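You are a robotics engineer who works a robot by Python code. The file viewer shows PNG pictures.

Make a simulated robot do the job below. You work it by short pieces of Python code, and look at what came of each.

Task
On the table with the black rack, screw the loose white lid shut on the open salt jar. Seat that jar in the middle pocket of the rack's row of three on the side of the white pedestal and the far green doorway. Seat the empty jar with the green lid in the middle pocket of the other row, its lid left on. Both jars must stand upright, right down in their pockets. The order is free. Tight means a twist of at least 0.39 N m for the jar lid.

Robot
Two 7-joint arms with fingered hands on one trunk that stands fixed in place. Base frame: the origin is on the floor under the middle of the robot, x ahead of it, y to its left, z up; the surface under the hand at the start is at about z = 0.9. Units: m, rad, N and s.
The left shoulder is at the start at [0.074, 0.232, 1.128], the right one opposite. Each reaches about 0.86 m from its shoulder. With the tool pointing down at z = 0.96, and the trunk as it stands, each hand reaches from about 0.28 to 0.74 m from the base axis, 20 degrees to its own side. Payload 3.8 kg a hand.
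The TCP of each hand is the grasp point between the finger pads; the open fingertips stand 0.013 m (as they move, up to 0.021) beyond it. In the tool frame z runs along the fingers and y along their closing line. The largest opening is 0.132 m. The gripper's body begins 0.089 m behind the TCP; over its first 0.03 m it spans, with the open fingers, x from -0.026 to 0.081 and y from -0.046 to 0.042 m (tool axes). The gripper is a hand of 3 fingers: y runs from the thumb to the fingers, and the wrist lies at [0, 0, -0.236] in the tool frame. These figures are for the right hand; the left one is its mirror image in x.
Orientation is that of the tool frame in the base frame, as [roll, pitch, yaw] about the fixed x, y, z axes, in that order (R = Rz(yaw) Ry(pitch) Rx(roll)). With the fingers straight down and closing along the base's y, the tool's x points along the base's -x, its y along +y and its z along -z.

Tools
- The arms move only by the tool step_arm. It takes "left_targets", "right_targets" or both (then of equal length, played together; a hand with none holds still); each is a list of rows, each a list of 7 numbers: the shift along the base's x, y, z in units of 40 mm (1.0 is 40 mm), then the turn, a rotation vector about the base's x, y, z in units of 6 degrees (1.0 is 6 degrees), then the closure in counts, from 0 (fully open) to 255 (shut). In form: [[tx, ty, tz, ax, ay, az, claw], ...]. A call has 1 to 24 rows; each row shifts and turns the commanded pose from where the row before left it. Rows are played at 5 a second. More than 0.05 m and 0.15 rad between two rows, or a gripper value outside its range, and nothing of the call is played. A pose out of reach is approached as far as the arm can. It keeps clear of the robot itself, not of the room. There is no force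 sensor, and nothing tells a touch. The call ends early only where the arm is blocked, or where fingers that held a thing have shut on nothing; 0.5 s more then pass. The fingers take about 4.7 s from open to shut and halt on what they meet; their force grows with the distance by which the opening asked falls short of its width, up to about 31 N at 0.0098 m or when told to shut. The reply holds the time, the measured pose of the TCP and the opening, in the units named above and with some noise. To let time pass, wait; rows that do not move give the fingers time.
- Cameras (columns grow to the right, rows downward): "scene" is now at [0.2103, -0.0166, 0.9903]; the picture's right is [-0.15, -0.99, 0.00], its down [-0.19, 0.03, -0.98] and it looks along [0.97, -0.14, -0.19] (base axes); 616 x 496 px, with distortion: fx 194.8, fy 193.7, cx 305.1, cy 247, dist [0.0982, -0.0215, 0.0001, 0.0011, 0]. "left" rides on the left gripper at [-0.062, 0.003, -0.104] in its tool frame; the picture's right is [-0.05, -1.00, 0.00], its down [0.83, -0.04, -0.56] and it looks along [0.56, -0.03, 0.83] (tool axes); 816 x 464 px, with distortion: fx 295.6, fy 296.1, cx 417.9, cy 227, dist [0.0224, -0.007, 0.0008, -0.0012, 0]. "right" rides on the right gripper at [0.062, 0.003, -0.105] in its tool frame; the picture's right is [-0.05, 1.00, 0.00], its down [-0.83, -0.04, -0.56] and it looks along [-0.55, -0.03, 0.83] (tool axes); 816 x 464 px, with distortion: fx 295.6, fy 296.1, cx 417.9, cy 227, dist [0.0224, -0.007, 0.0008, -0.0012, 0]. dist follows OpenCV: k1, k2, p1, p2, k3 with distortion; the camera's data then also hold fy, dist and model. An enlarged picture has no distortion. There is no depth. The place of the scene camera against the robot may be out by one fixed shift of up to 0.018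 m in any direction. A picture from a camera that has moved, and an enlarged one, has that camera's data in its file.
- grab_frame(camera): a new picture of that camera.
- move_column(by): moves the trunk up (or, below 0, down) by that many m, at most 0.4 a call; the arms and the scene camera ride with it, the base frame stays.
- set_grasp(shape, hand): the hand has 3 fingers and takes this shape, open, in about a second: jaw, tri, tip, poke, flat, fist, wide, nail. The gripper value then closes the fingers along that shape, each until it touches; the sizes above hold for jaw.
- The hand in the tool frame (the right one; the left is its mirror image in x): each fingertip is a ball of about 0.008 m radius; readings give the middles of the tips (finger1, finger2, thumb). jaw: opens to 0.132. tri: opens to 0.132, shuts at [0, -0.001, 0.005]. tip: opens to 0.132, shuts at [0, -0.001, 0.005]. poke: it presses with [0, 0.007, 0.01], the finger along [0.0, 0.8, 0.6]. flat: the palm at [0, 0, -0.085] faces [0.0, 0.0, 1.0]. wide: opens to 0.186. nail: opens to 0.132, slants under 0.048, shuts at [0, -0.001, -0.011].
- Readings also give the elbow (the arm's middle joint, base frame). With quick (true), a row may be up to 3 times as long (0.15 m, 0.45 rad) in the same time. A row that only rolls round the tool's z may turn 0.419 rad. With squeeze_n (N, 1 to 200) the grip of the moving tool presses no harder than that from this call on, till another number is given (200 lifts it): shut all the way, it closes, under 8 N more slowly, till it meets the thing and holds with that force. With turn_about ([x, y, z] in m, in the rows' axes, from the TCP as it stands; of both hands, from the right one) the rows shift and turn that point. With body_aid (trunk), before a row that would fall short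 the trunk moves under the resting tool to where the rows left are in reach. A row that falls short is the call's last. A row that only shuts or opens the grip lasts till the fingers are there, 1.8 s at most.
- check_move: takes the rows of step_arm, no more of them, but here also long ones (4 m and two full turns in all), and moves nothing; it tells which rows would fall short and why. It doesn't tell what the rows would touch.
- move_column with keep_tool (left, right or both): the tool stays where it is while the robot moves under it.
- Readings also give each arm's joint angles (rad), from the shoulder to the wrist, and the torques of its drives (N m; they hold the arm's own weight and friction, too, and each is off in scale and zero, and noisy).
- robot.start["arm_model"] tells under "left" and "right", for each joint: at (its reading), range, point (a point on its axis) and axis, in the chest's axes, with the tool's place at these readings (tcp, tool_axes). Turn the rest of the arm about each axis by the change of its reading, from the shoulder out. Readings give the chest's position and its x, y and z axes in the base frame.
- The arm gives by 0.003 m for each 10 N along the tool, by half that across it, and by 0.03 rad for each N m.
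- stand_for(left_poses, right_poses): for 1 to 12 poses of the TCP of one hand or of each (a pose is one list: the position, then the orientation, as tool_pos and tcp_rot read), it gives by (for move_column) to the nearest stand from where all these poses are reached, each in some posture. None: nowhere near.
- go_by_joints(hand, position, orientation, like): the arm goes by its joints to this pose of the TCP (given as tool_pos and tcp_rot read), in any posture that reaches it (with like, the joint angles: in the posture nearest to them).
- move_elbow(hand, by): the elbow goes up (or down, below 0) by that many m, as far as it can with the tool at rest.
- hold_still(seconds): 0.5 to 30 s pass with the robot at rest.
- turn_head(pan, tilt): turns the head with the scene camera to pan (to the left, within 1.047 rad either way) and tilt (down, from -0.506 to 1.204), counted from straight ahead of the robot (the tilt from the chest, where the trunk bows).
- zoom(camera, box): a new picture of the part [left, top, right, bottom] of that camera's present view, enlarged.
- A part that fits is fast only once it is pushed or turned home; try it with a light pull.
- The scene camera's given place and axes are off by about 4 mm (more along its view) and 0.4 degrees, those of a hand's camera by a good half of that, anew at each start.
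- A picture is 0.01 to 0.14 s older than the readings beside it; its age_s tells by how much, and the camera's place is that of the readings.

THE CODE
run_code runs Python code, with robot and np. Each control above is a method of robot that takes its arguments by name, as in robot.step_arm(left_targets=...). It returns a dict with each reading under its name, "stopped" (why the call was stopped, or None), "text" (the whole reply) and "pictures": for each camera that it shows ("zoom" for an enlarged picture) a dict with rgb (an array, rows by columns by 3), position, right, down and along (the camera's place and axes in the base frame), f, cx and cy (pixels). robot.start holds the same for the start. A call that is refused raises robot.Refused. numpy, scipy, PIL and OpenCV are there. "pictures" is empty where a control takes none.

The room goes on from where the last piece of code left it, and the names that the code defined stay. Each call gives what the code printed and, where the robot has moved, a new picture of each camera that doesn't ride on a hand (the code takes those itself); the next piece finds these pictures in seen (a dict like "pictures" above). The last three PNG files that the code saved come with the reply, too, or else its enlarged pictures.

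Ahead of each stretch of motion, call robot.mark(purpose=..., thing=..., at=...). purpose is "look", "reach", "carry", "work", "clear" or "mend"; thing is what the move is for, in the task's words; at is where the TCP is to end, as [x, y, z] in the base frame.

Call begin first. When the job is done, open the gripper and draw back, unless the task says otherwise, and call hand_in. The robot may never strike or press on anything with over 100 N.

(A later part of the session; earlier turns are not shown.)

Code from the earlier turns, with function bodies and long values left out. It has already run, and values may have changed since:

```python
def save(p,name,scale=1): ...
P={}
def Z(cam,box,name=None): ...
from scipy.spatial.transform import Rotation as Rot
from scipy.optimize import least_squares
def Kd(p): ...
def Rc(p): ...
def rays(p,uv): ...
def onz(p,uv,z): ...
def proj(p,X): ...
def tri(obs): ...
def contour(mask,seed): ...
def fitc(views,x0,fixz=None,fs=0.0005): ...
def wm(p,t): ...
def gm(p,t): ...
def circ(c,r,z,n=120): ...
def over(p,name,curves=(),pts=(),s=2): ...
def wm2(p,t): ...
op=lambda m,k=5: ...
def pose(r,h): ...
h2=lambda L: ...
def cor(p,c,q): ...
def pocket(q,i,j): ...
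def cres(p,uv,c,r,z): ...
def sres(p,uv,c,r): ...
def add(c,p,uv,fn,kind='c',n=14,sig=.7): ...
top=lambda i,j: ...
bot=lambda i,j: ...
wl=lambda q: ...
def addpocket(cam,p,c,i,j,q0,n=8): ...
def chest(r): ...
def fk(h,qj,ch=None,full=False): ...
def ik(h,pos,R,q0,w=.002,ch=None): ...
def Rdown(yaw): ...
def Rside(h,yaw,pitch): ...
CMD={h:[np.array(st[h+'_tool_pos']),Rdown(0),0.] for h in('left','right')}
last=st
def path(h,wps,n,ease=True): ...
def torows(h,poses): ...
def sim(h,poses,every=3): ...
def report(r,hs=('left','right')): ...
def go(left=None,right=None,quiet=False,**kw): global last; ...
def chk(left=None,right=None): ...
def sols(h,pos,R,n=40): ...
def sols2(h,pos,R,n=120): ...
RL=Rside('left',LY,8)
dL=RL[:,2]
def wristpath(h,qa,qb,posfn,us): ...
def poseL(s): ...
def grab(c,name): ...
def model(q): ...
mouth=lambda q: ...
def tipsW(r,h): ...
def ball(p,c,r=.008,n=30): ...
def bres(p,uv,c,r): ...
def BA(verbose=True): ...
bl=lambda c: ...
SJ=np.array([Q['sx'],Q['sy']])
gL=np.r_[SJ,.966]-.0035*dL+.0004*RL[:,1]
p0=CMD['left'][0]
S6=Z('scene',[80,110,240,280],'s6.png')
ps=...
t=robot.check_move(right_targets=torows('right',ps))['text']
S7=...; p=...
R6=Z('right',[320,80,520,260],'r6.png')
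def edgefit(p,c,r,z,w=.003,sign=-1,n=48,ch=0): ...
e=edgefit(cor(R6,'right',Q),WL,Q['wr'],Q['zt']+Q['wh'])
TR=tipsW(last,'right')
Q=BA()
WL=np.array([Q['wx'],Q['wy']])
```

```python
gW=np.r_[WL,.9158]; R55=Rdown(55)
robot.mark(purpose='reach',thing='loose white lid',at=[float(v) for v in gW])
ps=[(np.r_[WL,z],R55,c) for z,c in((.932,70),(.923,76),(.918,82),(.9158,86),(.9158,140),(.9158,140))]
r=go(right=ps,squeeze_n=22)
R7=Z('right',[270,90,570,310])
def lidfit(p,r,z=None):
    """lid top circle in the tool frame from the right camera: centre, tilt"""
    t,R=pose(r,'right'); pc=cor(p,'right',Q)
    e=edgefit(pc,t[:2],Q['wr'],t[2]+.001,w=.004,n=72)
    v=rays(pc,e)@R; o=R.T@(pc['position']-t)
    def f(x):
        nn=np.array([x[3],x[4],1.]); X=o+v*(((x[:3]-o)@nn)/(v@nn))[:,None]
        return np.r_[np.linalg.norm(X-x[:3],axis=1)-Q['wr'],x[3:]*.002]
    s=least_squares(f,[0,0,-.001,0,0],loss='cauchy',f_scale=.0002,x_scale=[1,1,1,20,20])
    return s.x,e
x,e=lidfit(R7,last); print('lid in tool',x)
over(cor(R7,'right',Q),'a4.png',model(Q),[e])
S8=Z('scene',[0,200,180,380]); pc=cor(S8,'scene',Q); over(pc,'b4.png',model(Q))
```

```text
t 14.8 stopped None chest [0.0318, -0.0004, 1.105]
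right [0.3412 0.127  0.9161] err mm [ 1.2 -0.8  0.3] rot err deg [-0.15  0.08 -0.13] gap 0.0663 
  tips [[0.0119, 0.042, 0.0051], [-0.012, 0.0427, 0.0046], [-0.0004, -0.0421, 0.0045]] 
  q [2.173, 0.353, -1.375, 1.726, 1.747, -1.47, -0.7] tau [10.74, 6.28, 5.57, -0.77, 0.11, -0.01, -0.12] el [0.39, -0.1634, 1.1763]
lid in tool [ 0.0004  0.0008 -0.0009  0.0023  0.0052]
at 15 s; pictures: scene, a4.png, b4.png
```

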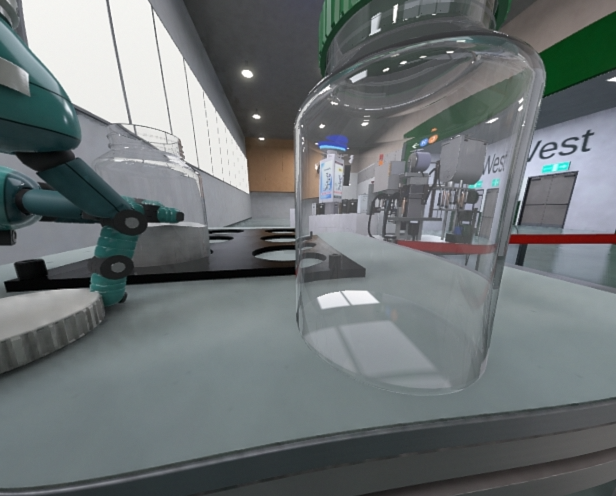

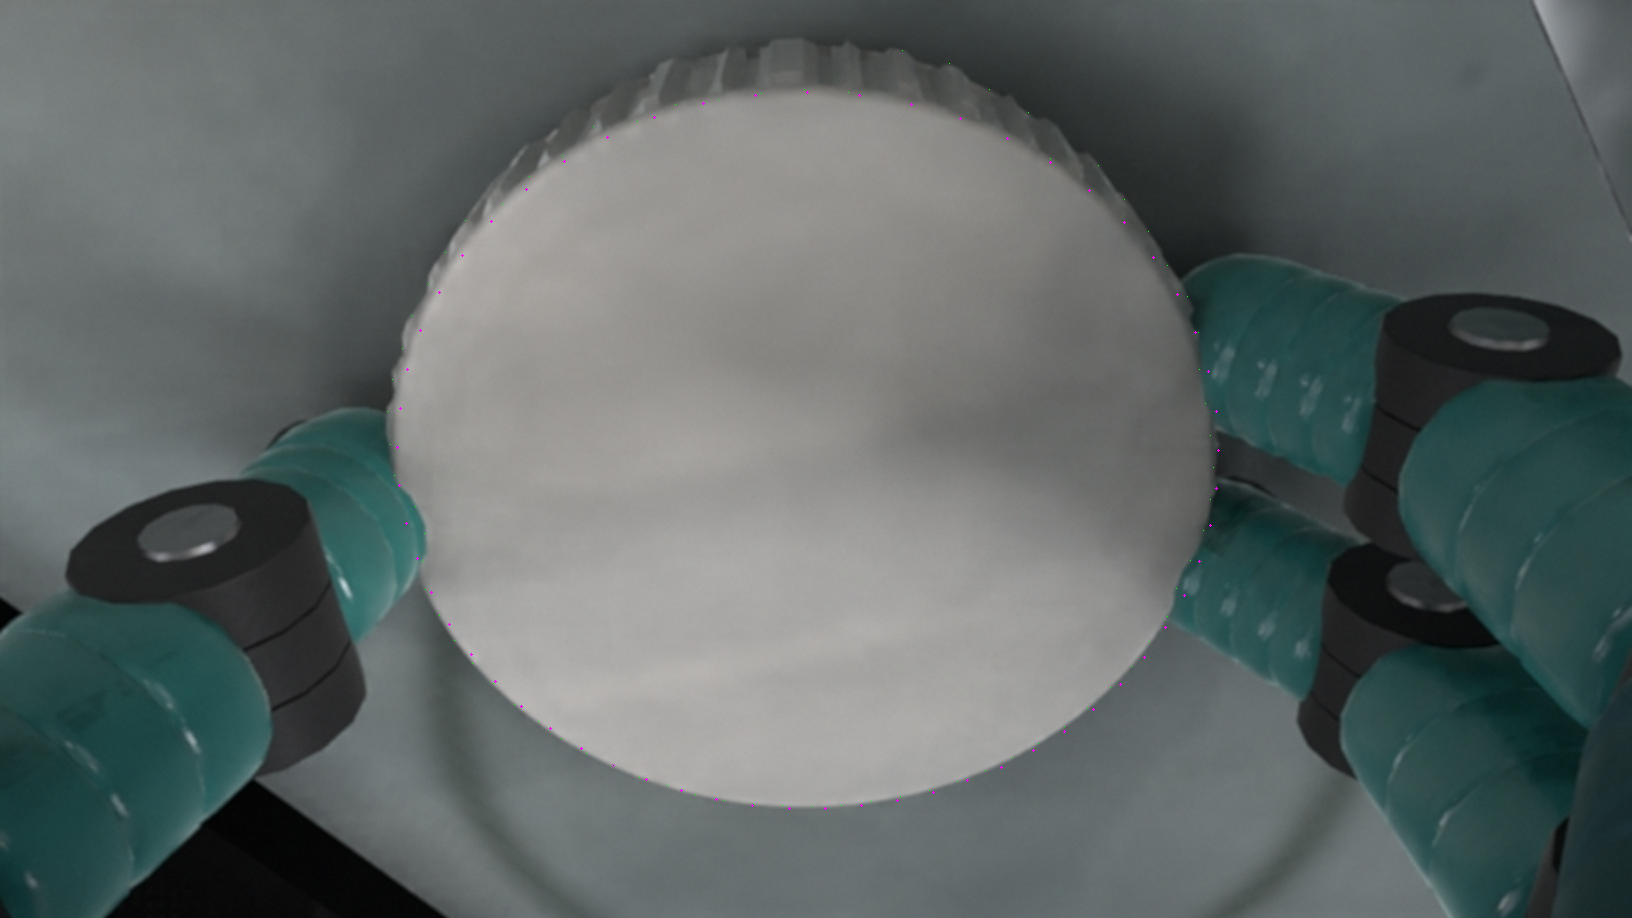

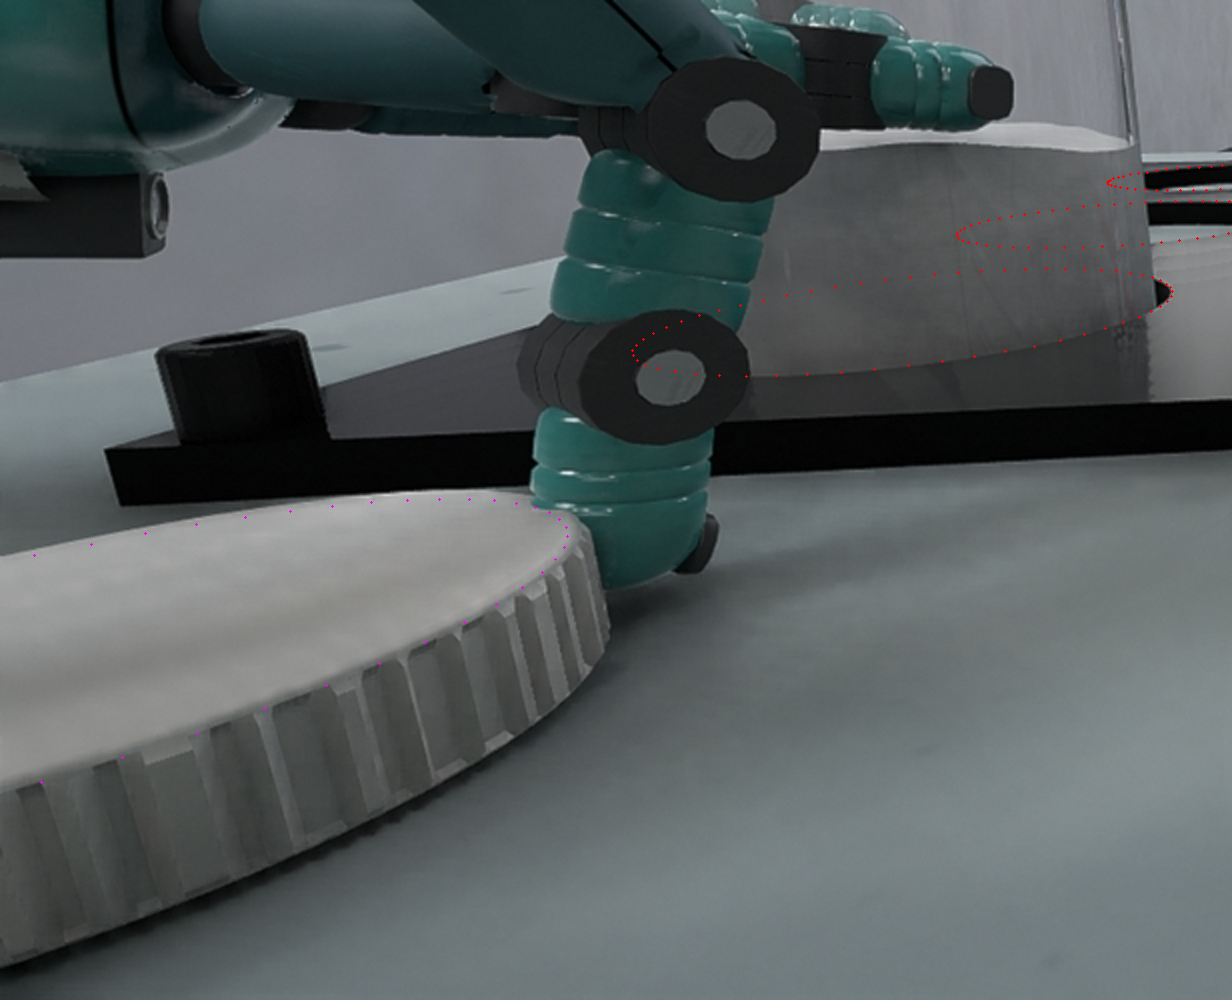

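```python
# where the jar stands now, after the grasp
pcS=cor(S6,'scene',Q); pcL=cor(P['left3'],'left',Q)
f=lambda x:np.r_[sres(pcS,h2([(245,380),(302,675),(337,860),(835,420),(859,660),(874,810)]),x,Q['sR']),2*sres(pcL,h2([(510,262),(608,540),(1160,275),(1040,545)]),x,Q['sR'])]
s=least_squares(f,[.507,.127],x_scale=.001); SJ=s.x; print(SJ,s.fun)
q,e=ik('right',np.r_[SJ,1.07],Rdown(55),np.array(last['right_joint angles'])); print(q)
Y0=round(55+np.degrees(q[6]+2.78)); print(Y0)
ps=path('right',[(.12,[WL[0],WL[1],.95],Rdown(55),140),(.42,[.347,.128,1.045],Rdown(55+(Y0-55)*.33),140),(.7,[.42,.127,1.105],Rdown(55+(Y0-55)*.64),140),(1,[SJ[0],SJ[1],1.088],Rdown(Y0),140)],22)
sim('right',ps)
t=robot.check_move(right_targets=torows('right',ps))['text']; print(t)
```

```text
[0.5076 0.1262] [ 0.4922  0.2082  0.2133 -1.7191 -1.4768 -1.3153  2.6869 -4.5779  0.208  -1.681 ]
[ 2.3698  0.2584 -1.2771  0.8371  1.8463 -1.7915 -1.3948]
134
right max step 0.023113143298087106 0.09003258560790185
2 [0.34  0.128 0.94 ] [ 2.21  0.36 -1.34  1.72  1.79 -1.5  -0.71] 0.0 el [ 0.39 -0.17  1.19] wr [0.34 0.13 1.18]
5 [0.341 0.128 0.982] [ 2.26  0.38 -1.27  1.68  1.85 -1.57 -0.88] 0.0 el [ 0.38 -0.17  1.21] wr [0.34 0.13 1.22]
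8 [0.345 0.128 1.035] [ 2.31  0.39 -1.19  1.6   1.91 -1.68 -1.17] 0.0 el [ 0.37 -0.17  1.23] wr [0.35 0.13 1.27]
11 [0.375 0.128 1.084] [ 2.36  0.38 -1.12  1.42  1.92 -1.79 -1.56] 0.0 el [ 0.37 -0.16  1.24] wr [0.37 0.13 1.32]
14 [0.428 0.127 1.105] [ 2.37  0.34 -1.12  1.18  1.87 -1.87 -2.02] 0.0 el [ 0.36 -0.15  1.25] wr [0.43 0.13 1.34]
17 [0.47  0.127 1.102] [ 2.37  0.29 -1.13  0.98  1.81 -1.88 -2.42] 0.0 el [ 0.36 -0.13  1.24] wr [0.47 0.13 1.34]
20 [0.501 0.126 1.091] [ 2.37  0.24 -1.16  0.81  1.76 -1.87 -2.73] 0.0 el [ 0.36 -0.12  1.23] wr [0.5  0.13 1.33]
21 [0.508 0.126 1.088] [ 2.37  0.23 -1.16  0.78  1.75 -1.87 -2.79] 0.0 el [ 0.36 -0.12  1.23] wr [0.51 0.13 1.32]
every row is in reach
right fingertips at the last pose, as now bent (base frame): [[0.486, 0.088, 1.083], [0.469, 0.106, 1.083], [0.538, 0.155, 1.084]]
at 15 s; pictures: scene
```

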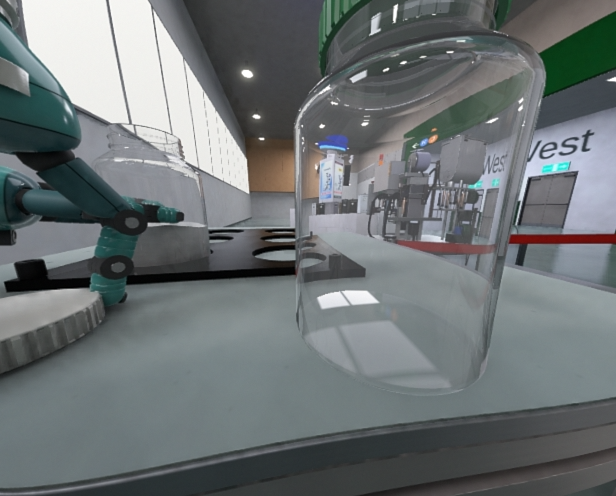

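```python
robot.mark(purpose='carry',thing='loose white lid',at=[float(SJ[0]),float(SJ[1]),1.068])
r=go(right=ps); report(r,['left'])
R8=Z('right',[270,60,570,310]); x,e=lidfit(R8,last); print('lid in tool',x)
t,R=pose(last,'right'); lc=t+R@x[:3]; print('lid centre',lc)
over(cor(R8,'right',Q),'a5.png',model(Q)+[circ(SJ,Q['sR'],1.02)],[e])
S9=Z('scene',[85,80,215,185]); pc=cor(S9,'scene',Q); over(pc,'b5.png',model(Q)+[circ(lc,Q['wR'],lc[2]-Q['wh'])])
p=grab('left','left4'); save(p,'c5.png')
```

```text
t 19.7 stopped None chest [0.0316, 0.0, 1.1069]
right [0.5076 0.1254 1.0883] err mm [-0.  -0.8  0.3] rot err deg [ 0.06  0.1  -0.18] gap 0.0663 
  tips [[0.0119, 0.042, 0.0051], [-0.012, 0.0427, 0.0046], [-0.0004, -0.0421, 0.0045]] 
  q [2.367, 0.236, -1.183, 0.782, 1.772, -1.857, -2.791] tau [12.11, 9.25, 3.39, -0.07, 0.05, 0.06, -0.09] el [0.3573, -0.1191, 1.236]
t 19.7 stopped None chest [0.0316, 0.0, 1.1069]
left [0.5054 0.1304 0.9663] err mm [-0.3  0.7 -0.2] rot err deg [-0.14 -0.08 -0.01] gap 0.0956 
  tips [[-0.0128, 0.0555, 0.0055], [0.0117, 0.0566, 0.0056], [0.0004, -0.0552, 0.0049]] 
  q [1.983, 1.573, -2.105, 2.224, -1.553, -0.52, -1.724] tau [9.44, 3.12, 5.49, 0.32, -0.14, -0.88, 0.08] el [0.2303, 0.5134, 1.1842]
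lid in tool [ 0.0007 -0.0002 -0.0021  0.007  -0.0038]
lid centre [0.5082 0.125  1.0904]
at 20 s; pictures: scene, a5.png, b5.png, c5.png
```

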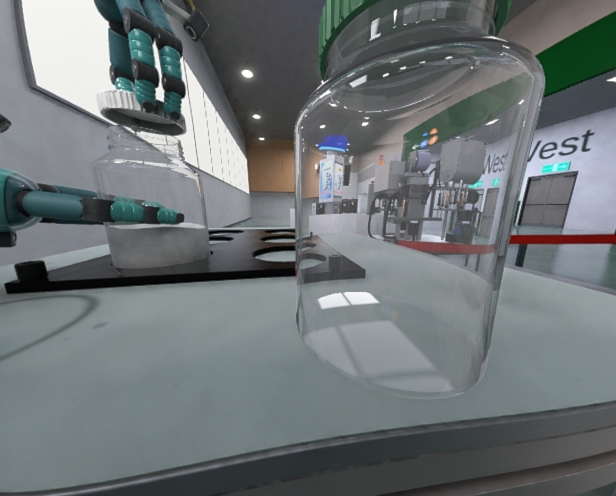

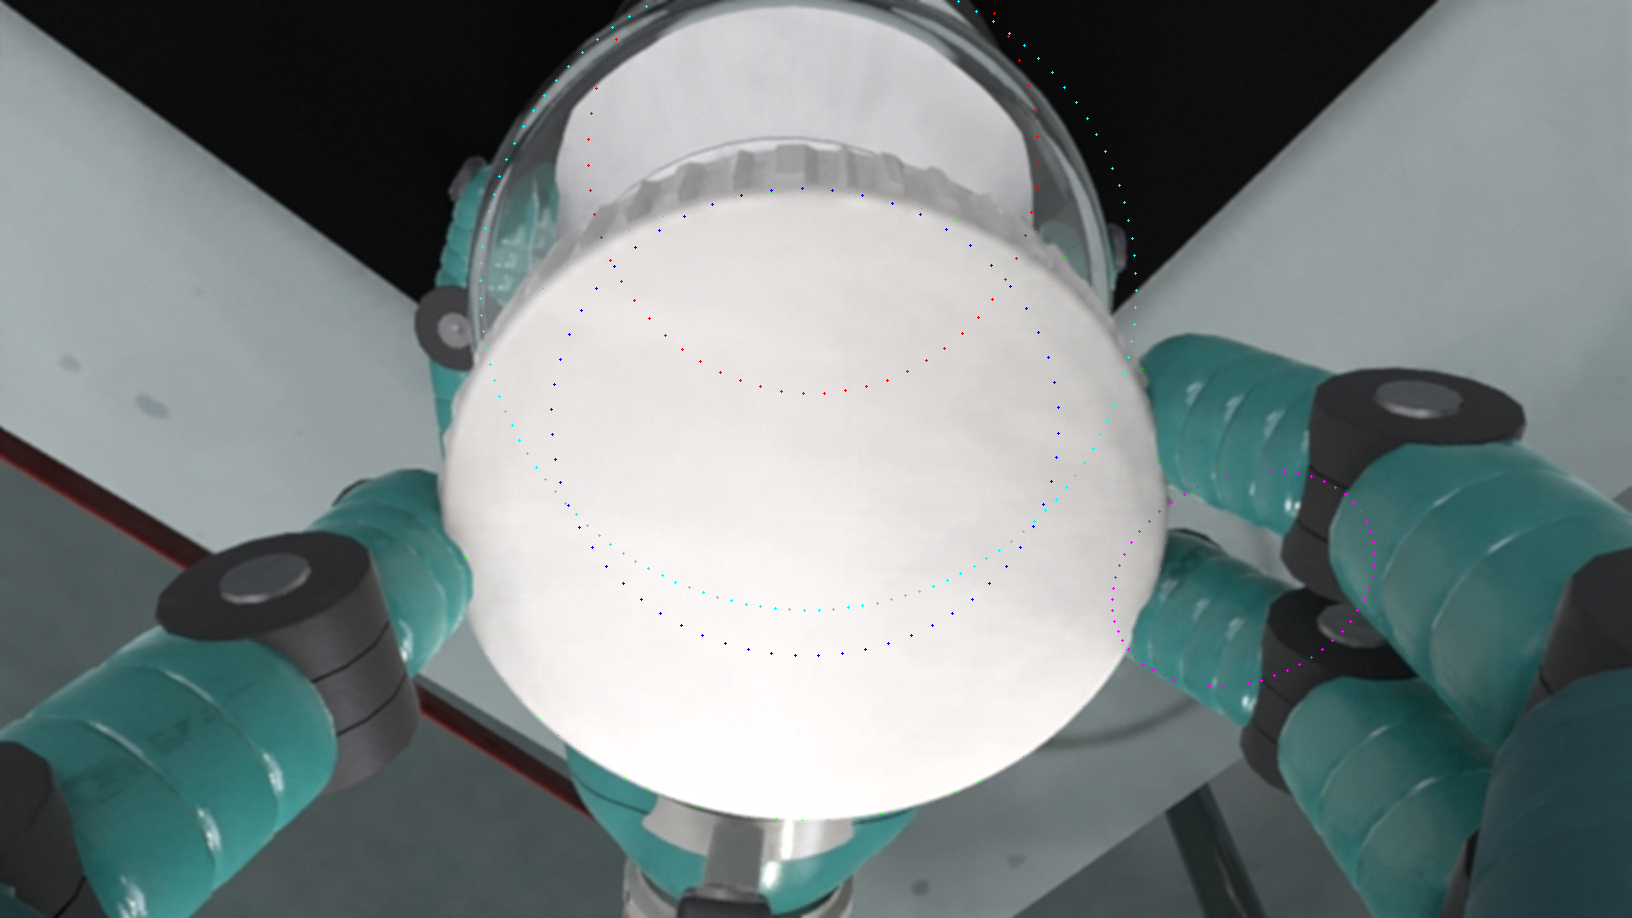

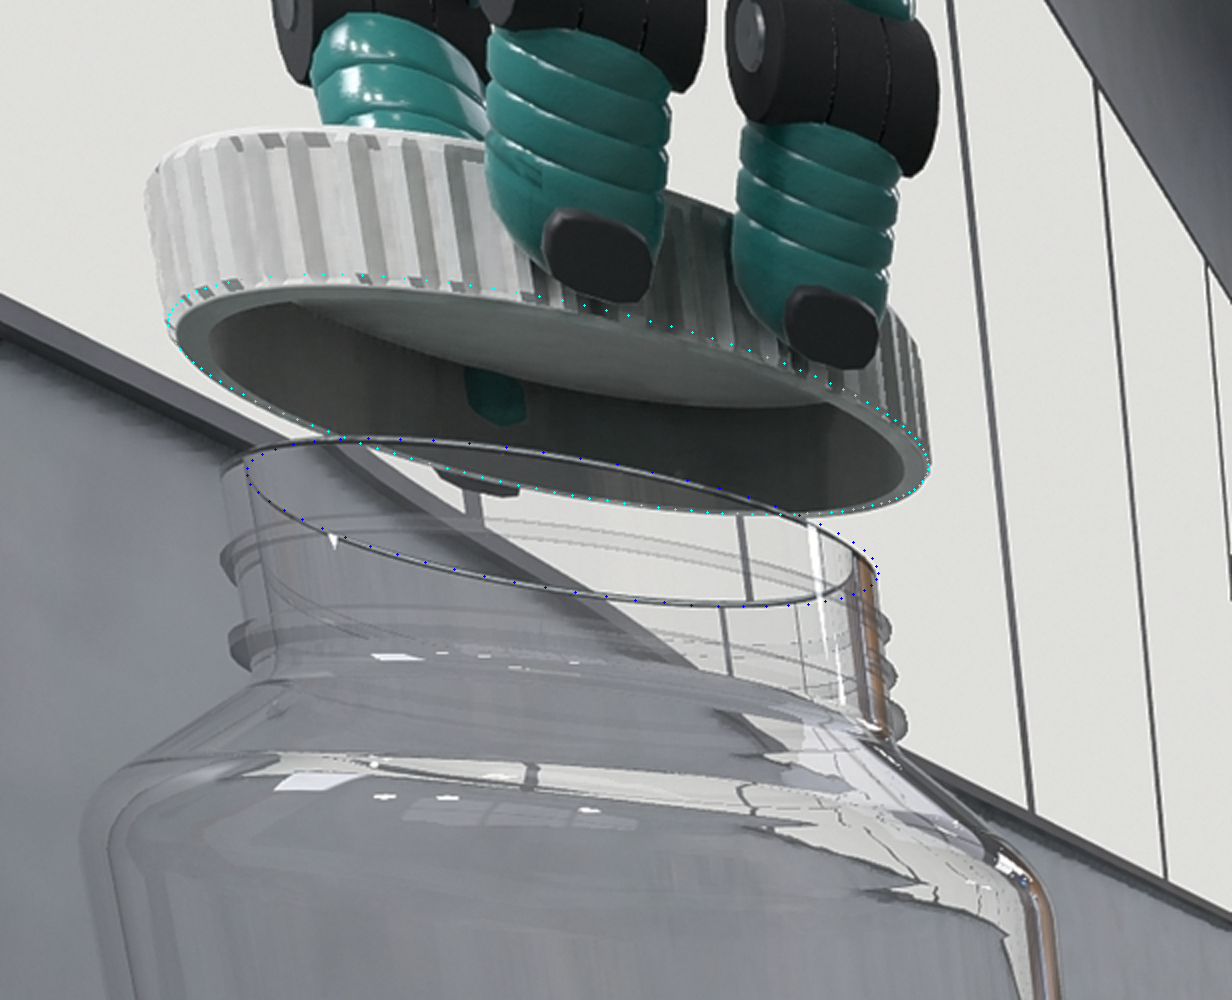

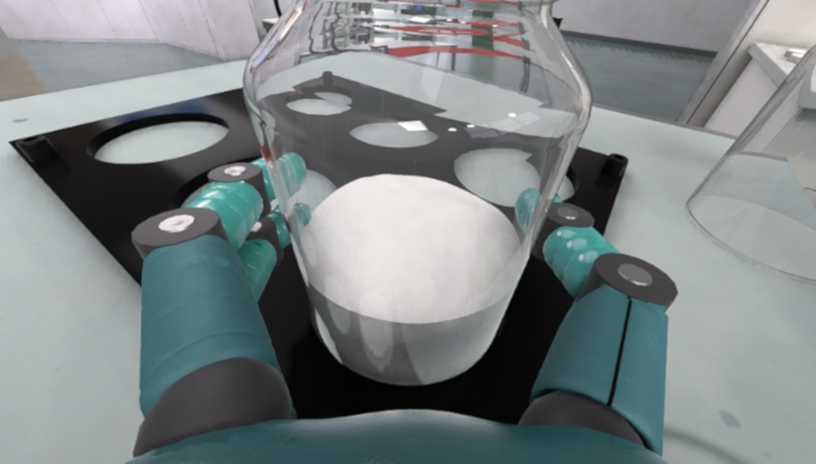

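```python
def az(p,uv): v=rays(p,uv); return np.arctan2(v[:,1],v[:,0])
pc=cor(S9,'scene',Q); D=np.linalg.norm(SJ-pc['position'][:2])
for n,uv in(('lid',[(160,290),(929,440)]),('lid inner',[(209,335),(904,460)]),('neck',[(223,490),(878,590)]),('thread',[(219,558),(892,630)]),('bead',[(228,640),(907,722)]),('body',[(95,980),(1059,980)])):
    a=az(pc,h2(uv)); print(n,'lat mm',round((a.mean()-np.arctan2(*(SJ-pc['position'][:2])[::-1]))*D*1e3,2),'r',round(np.sin((a[0]-a[1])/2)*D,4))
R9=Z('right',[250,0,590,200]); over(cor(R9,'right',Q),'a6.png',model(Q)+[circ(SJ,Q['sR'],1.018)])
p=grab('right','right2'); over(cor(p,'right',Q),'b6.png',model(Q))
```

```text
lid lat mm -1.53 r 0.0385
lid inner lat mm -1.7 r 0.0351
neck lat mm 1.26 r 0.0332
thread lat mm 1.38 r 0.0345
bead lat mm 1.31 r 0.035
body lat mm 1.87 r 0.0512
at 20 s; pictures: a6.png, b6.png
```

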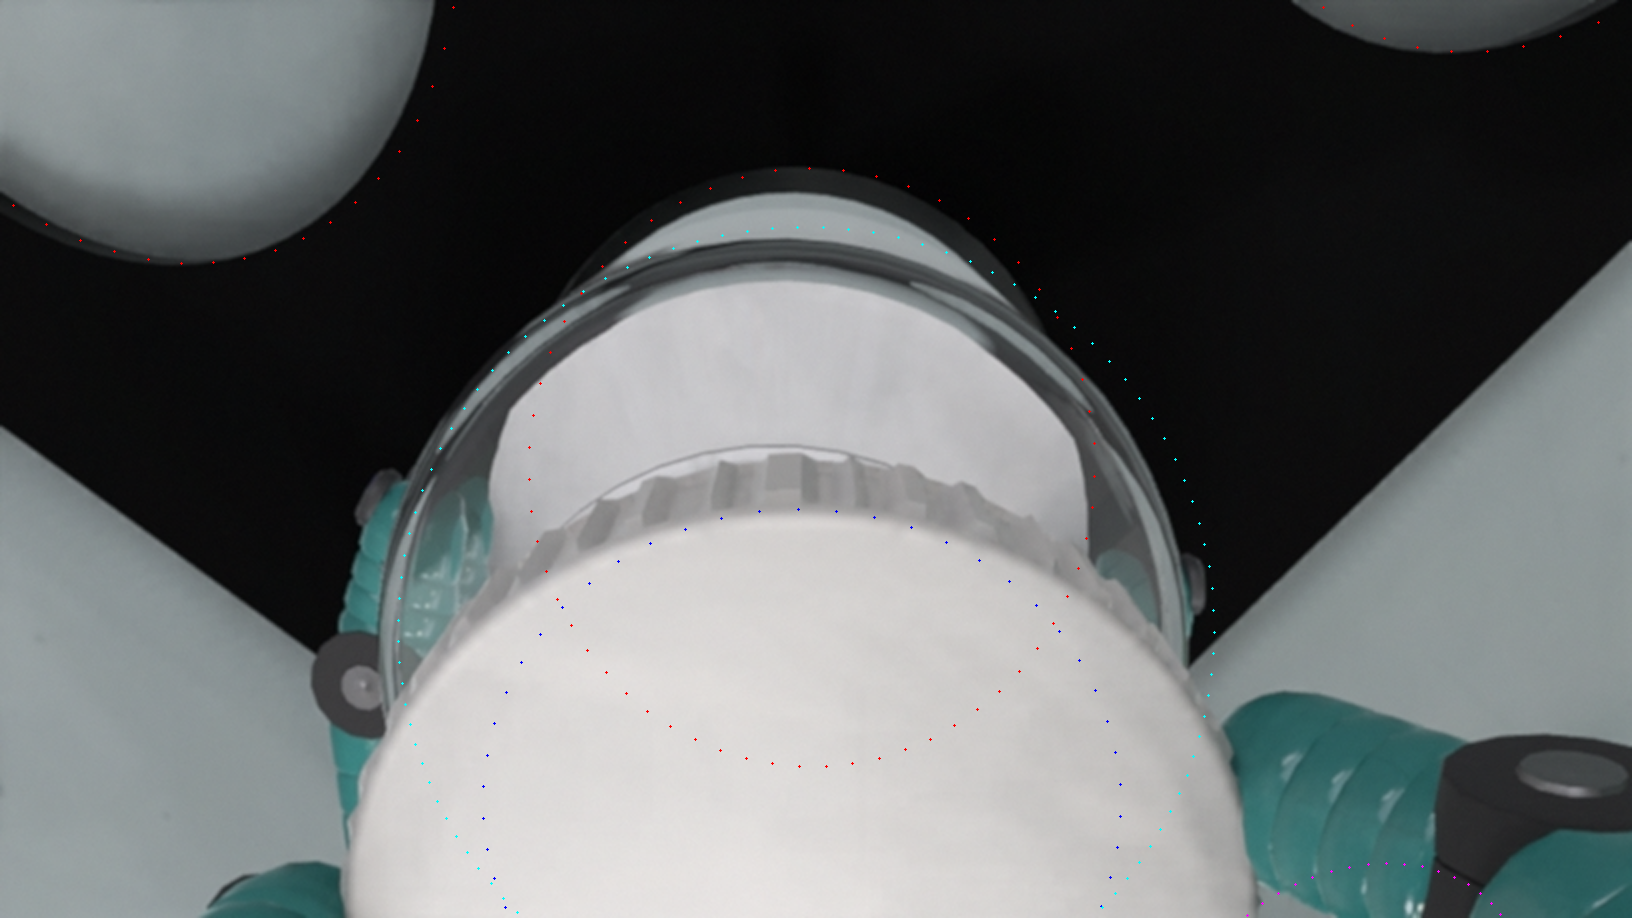

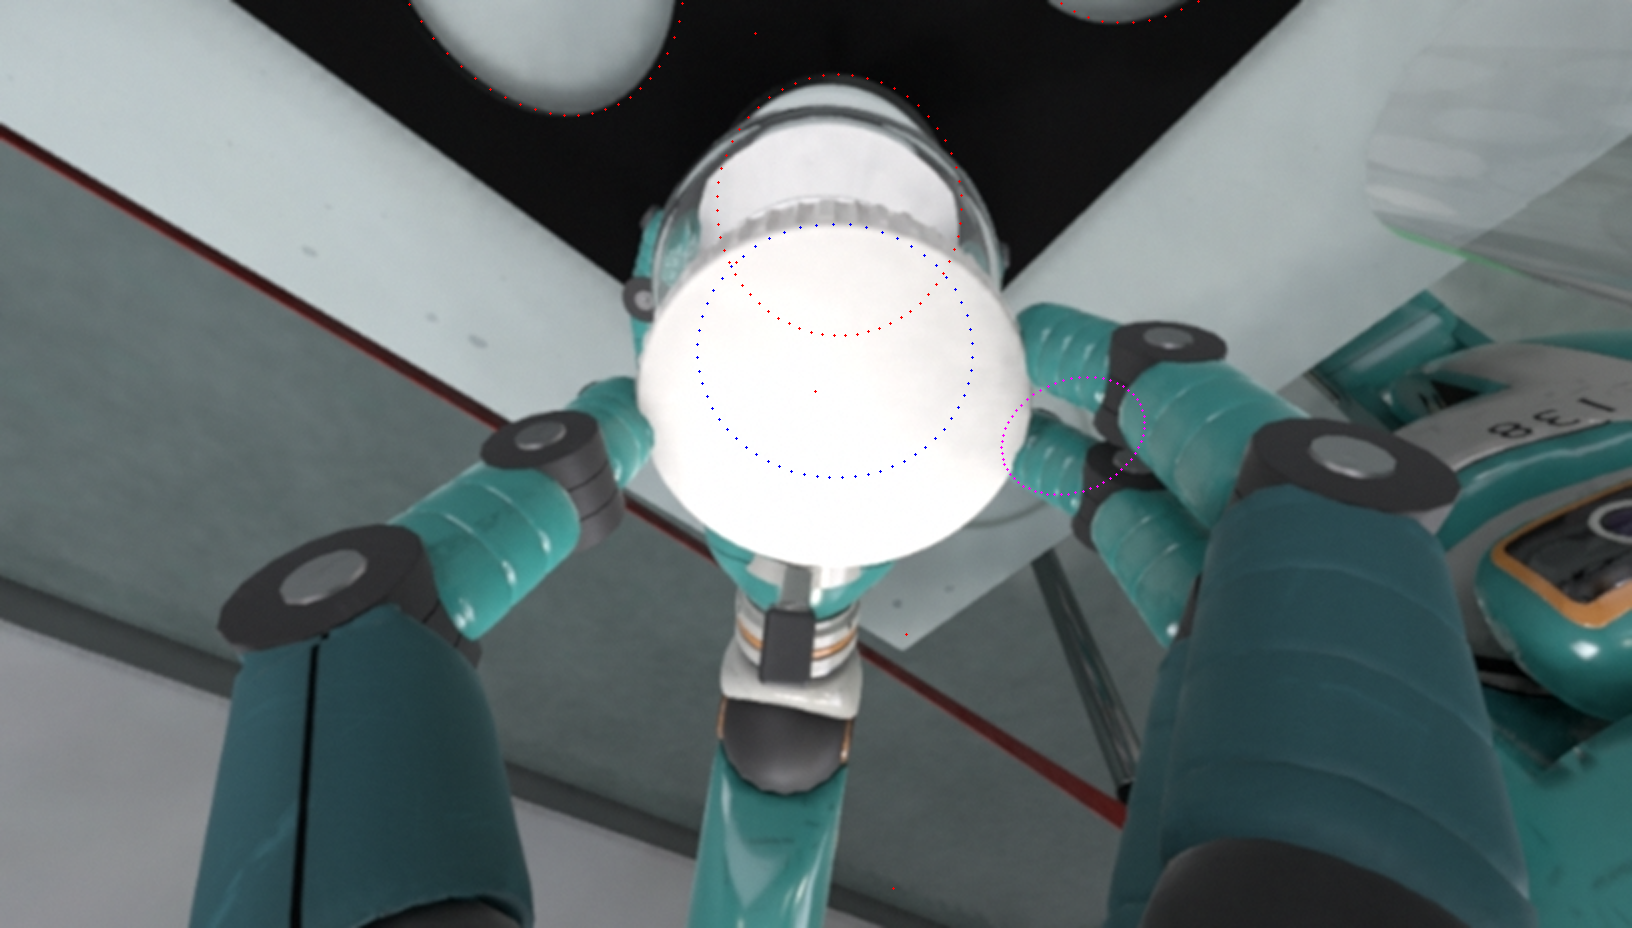

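```python
RY=Rdown(Y0); C0=CMD['right'][0][:2]+[.0009,.0034]
robot.mark(purpose='carry',thing='loose white lid',at=[float(C0[0]),float(C0[1]),1.068])
r=go(right=path('right',[(.6,np.r_[C0,1.081],RY,140),(1,np.r_[C0,1.0765],RY,140)],3))
S9=Z('scene',[85,80,215,185]); save(S9,'b7.png',2)
R9=Z('right',[250,0,590,310]); t,R=pose(last,'right'); x,e=lidfit(R9,last); lc=t+R@x[:3]; print(x,lc)
over(cor(R9,'right',Q),'a7.png',[circ(lc,Q['sR'],1.019),circ(lc,Q['wr'],lc[2])])
```

```text
t 20.6 stopped None chest [0.0316, 0.0001, 1.1069]
right [0.5099 0.1285 1.0764] err mm [ 1.4 -1.1 -0.1] rot err deg [ 0.19 -0.03 -0.18] gap 0.0663 
  tips [[0.0119, 0.042, 0.0051], [-0.012, 0.0427, 0.0046], [-0.0004, -0.0421, 0.0045]] 
  q [2.347, 0.227, -1.187, 0.789, 1.759, -1.84, -2.782] tau [12.58, 9.24, 3.7, 0.18, 0.11, 0.04, -0.13] el [0.3597, -0.1136, 1.231]
[-0.0018 -0.0006 -0.0018  0.0015 -0.0036] [0.5091 0.1302 1.0782]
at 21 s; pictures: scene, b7.png, a7.png
```

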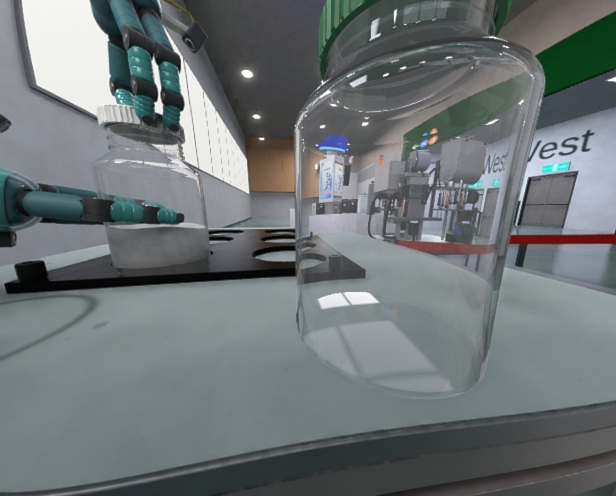

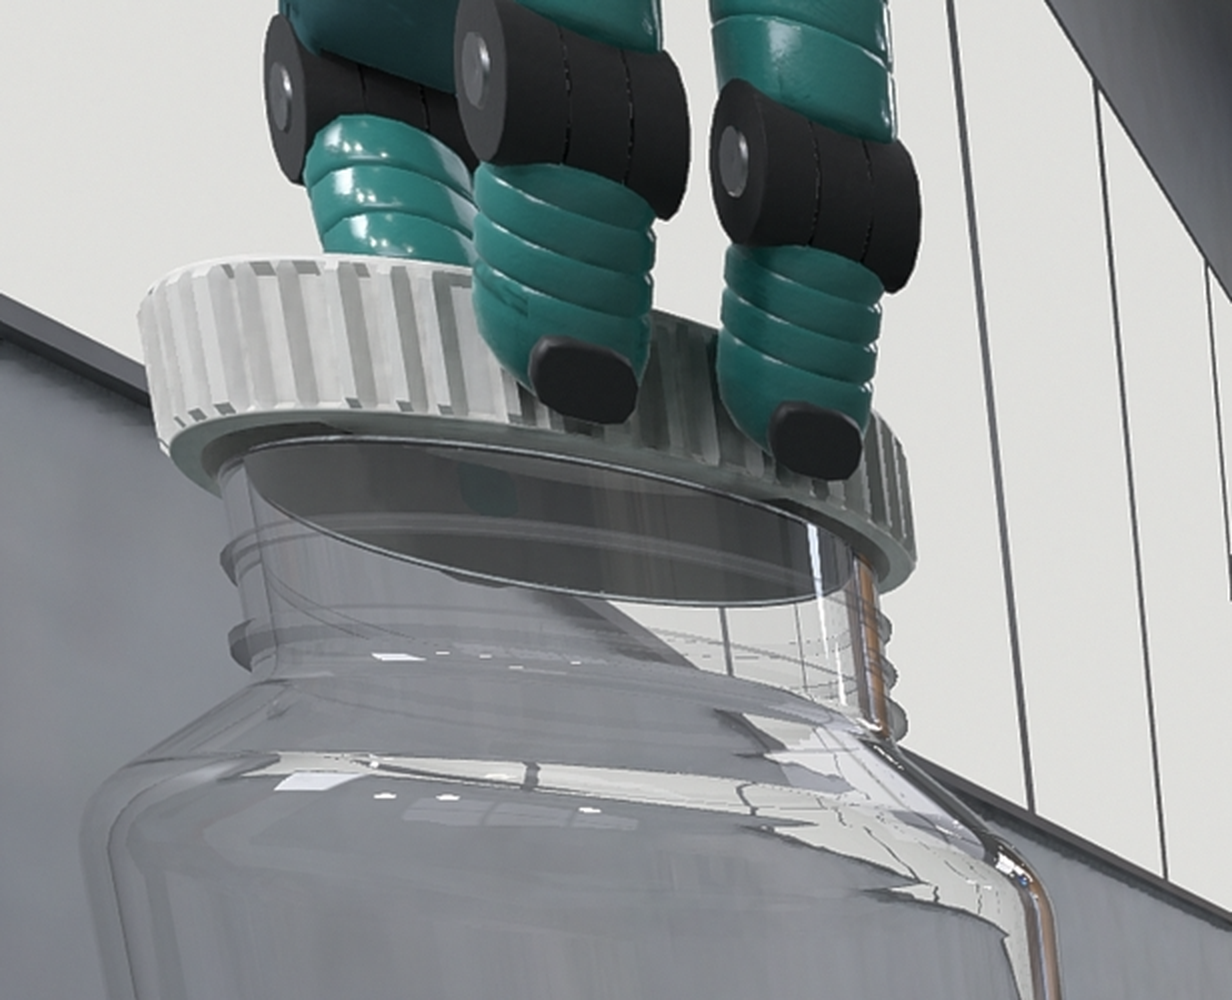

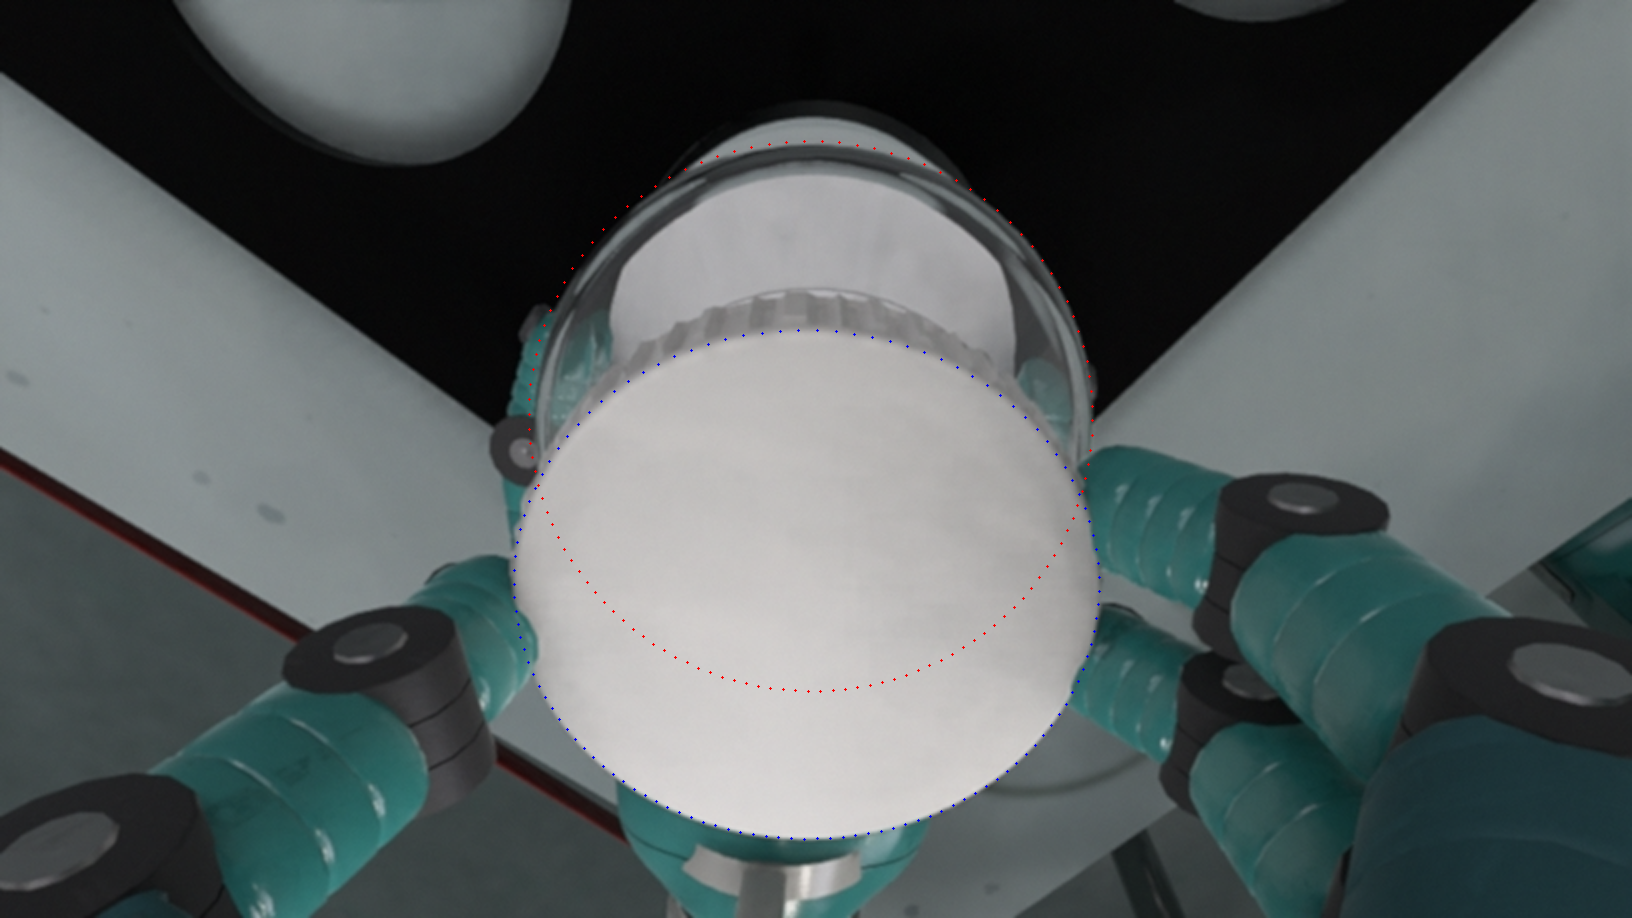

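```python
def avg(n=12):
    rs=[robot.grab_frame(camera='scene') for _ in range(n)]
    o={}
    for h in('left','right'):
        if h+'_joint torques' not in rs[0]: print(rs[0].keys()); return None
        o[h]=dict(tau=np.mean([r[h+'_joint torques'] for r in rs],0),sd=np.std([r[h+'_joint torques'] for r in rs],0),pos=np.mean([r[h+'_tool_pos'] for r in rs],0),psd=np.std([r[h+'_tool_pos'] for r in rs],0),q=np.mean([r[h+'_joint angles'] for r in rs],0))
    return o
A0=avg(); print(A0)
def wrench(h,qj,dtau):
    pos,R,pts,ax=fk(h,qj,chest(last),True)
    J=np.vstack([np.cross(ax,pos-pts).T,ax.T]); W=1/np.array([.3,.3,.2,.2,.08,.08,.05])
    return np.linalg.lstsq(J.T*W[:,None],dtau*W,rcond=None)[0]
tau_free=np.array(last['right_joint torques'])
C0=C0+[-.0001,-.0005]
r=go(right=[(np.r_[C0,z],RY,140) for z in(1.074,1.0715,1.0695,1.068)])
A1=avg()
if A1: print(A1,wrench('right',A1['right']['q'],A1['right']['tau']-A0['right']['tau']))
S9=Z('scene',[85,80,215,185]); save(S9,'b8.png',2)
```

```text
dict_keys(['stopped', 'text', 'taken', 'pictures'])
None
t 21.7 stopped None chest [0.0316, 0.0001, 1.1069]
right [0.5097 0.1294 1.0673] err mm [ 1.3  0.3 -0.7] rot err deg [ 0.19 -0.03 -0.18] gap 0.0663 
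  tips [[0.0119, 0.042, 0.0051], [-0.012, 0.0427, 0.0046], [-0.0004, -0.0421, 0.0045]] 
  q [2.33, 0.234, -1.187, 0.819, 1.752, -1.827, -2.766] tau [12.13, 9.16, 3.54, 0.0, 0.09, 0.05, -0.09] el [0.3637, -0.1204, 1.2238]
dict_keys(['stopped', 'text', 'taken', 'pictures'])
at 22 s; pictures: scene, b8.png
```

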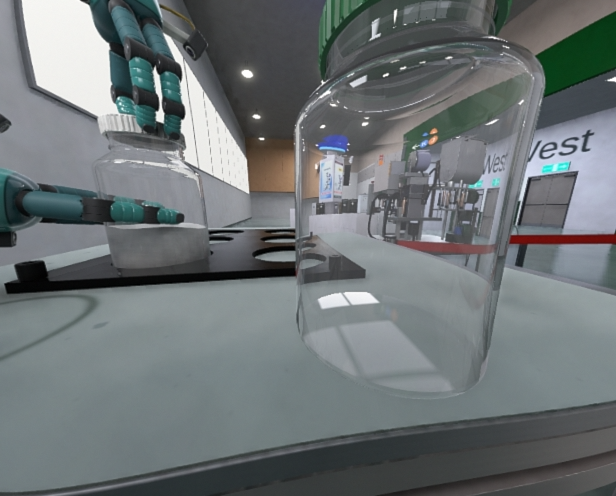

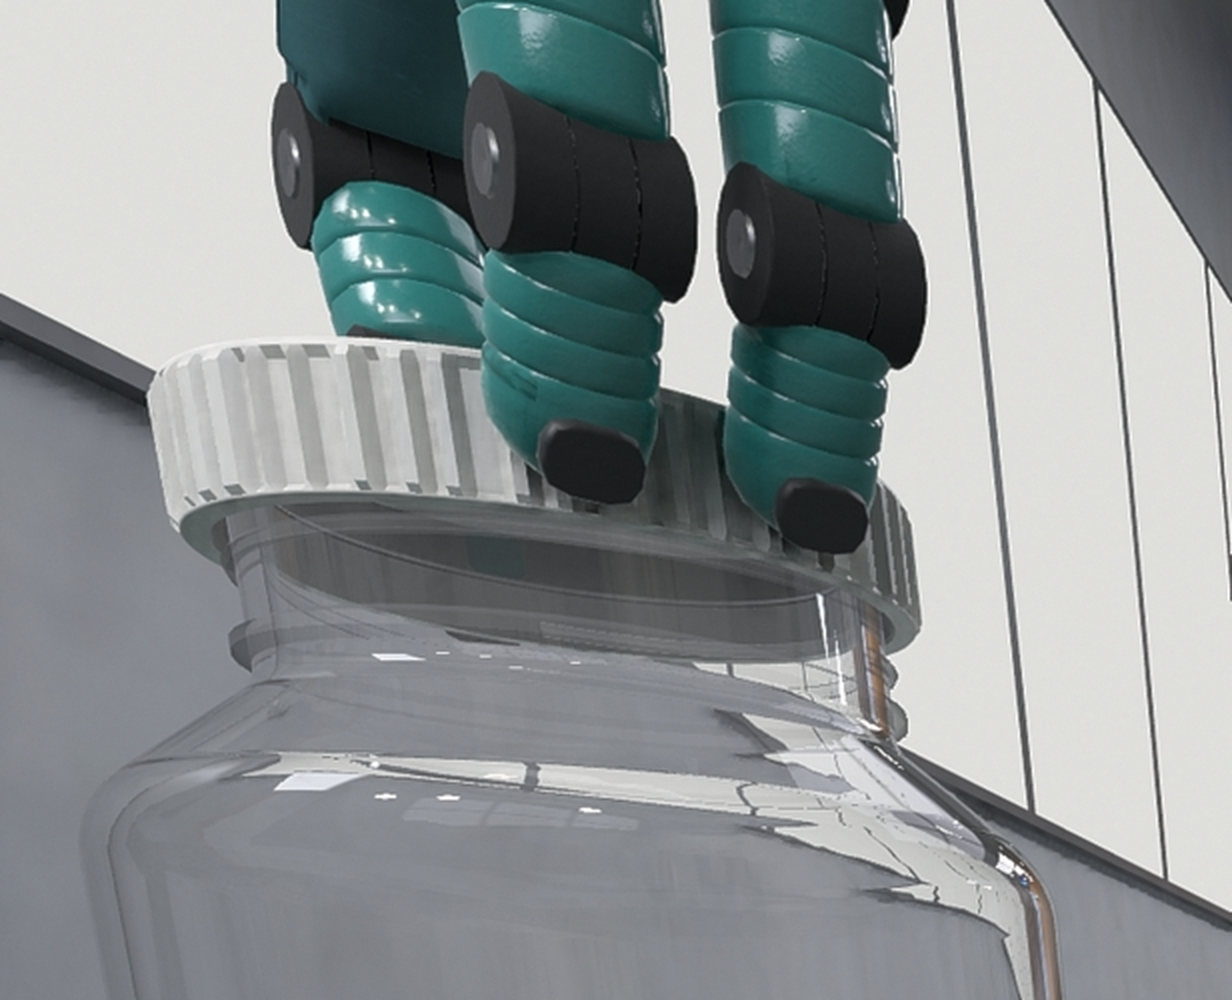

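```python
tau_free=np.array([12.27,9.22,3.55,.04,.08,.05,-.10])
def W(r): return wrench('right',r['right_joint angles'],np.array(r['right_joint torques'])-tau_free)
z=1.068
while z>1.0625:
    z-=.0013
    r=go(right=[(np.r_[C0,z],RY,140)],quiet=True); w=W(r); print(round(z,4),r['right_tool_pos'],r['right_joint torques'],w.round(2))
    if w[2]<-2.5: break
S9=Z('scene',[85,80,215,185]); save(S9,'b9.png',2)
```

```text
1.0667 [0.5087, 0.1297, 1.0665] [12.63, 9.06, 3.55, 0.0, 0.0, 0.14, -0.09] [ 0.96  1.44  0.69 -0.3   0.11 -0.01]
1.0654 [0.5094, 0.1284, 1.066] [12.39, 8.81, 3.72, 0.1, 0.07, 0.08, -0.09] [ 0.49  1.38  0.44 -0.29  0.11 -0.01]
1.0641 [0.5094, 0.1284, 1.0658] [11.4, 8.14, 3.43, 0.26, 0.08, 0.11, -0.05] [ 0.16  1.64 -1.64 -0.3   0.05 -0.05]
1.0628 [0.5093, 0.1284, 1.0655] [9.7, 6.86, 2.58, 0.69, 0.16, 0.01, -0.08] [-0.59  1.93 -5.54 -0.42 -0.02 -0.02]
at 24 s; pictures: scene, b9.png
```

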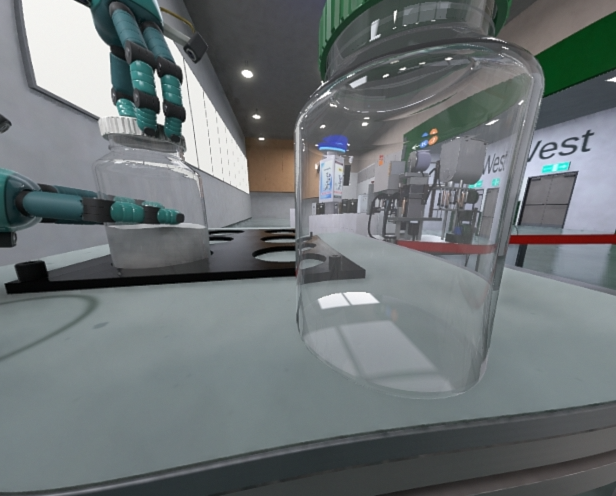

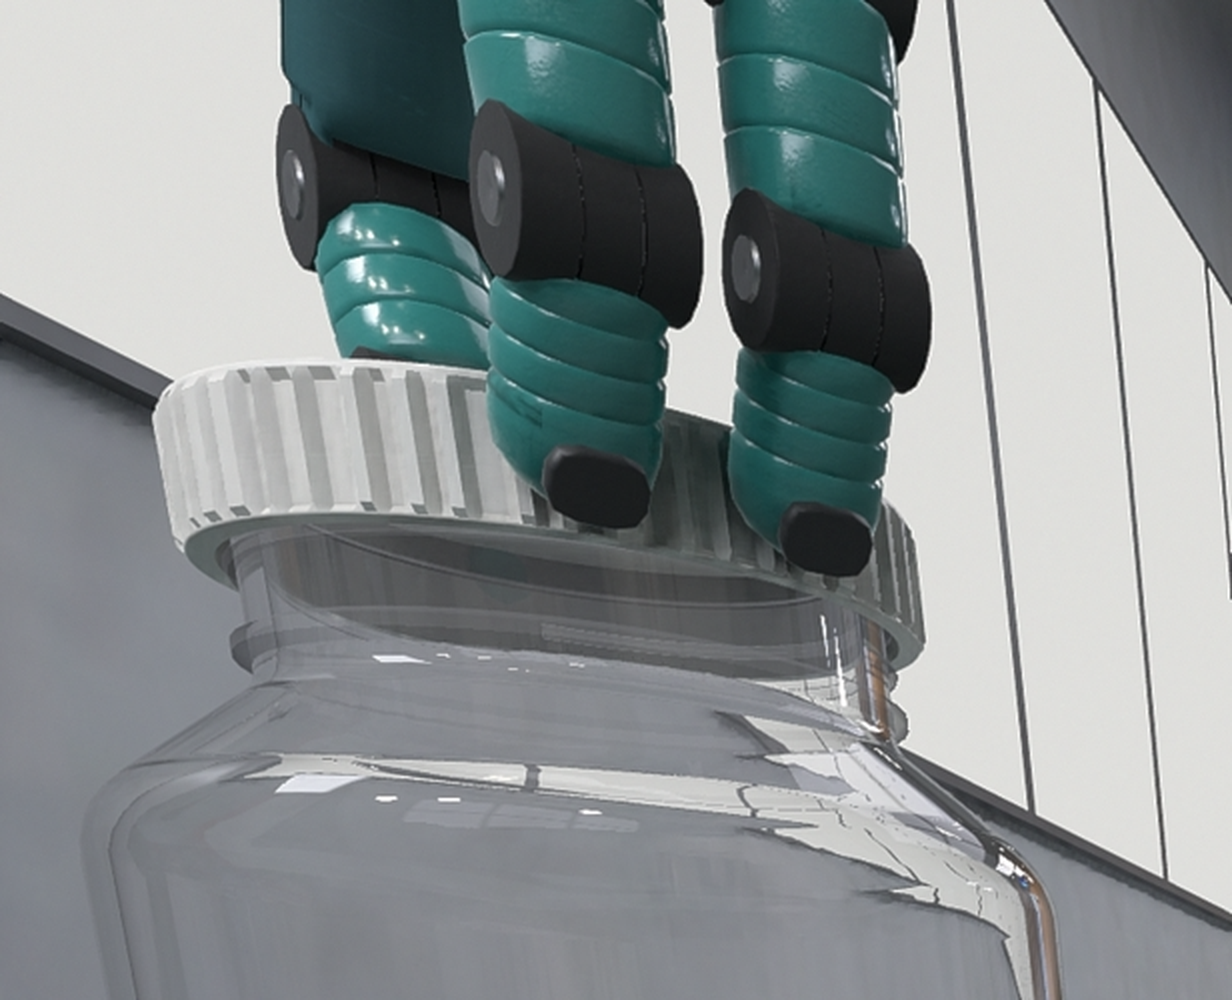

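```python
yaw=Y0; zc=z
def turn(deg,step=8,pitch=.004):
    global yaw,zc
    n=int(np.ceil(deg/step)); ps=[]
    for i in range(n):
        yaw-=deg/n; zc-=pitch*deg/n/360; ps.append((np.r_[C0,zc],Rdown(yaw),140))
    r=go(right=ps,quiet=True); w=W(r); R=pose(r,'right')[1]
    print('turned',round(Y0-yaw),'z',round(zc,4),r['right_tool_pos'],'rot err',np.degrees(Rot.from_matrix(R@Rdown(yaw).T).as_rotvec()).round(2),'q7',r['right_joint angles'][6],'tau',r['right_joint torques'],'w',w.round(2),'gap',r['right_finger_gap'],'\n   left',r['left_tool_pos'],r['left_joint torques'])
    return r,w
robot.mark(purpose='work',thing='white lid on the salt jar',at=[float(C0[0]),float(C0[1]),1.062])
r,w=turn(128)
S9=Z('scene',[85,80,215,185]); save(S9,'b10.png',2)
p=grab('right','right3'); save(p,'a10.png',2)
```

```text
turned 128 z 1.0614 [0.5068, 0.1283, 1.0632] rot err [0.24 0.26 0.05] q7 -0.543 tau [9.92, 6.44, 2.36, -1.65, -0.09, 0.95, -0.02] w [18.69 19.08  0.49 -3.78  3.88 -0.06] gap 0.0662 
   left [0.5051, 0.1304, 0.9663] [9.6, 1.67, 6.0, 1.35, -0.36, -1.08, 0.05]
at 27 s; pictures: scene, b10.png, a10.png
```

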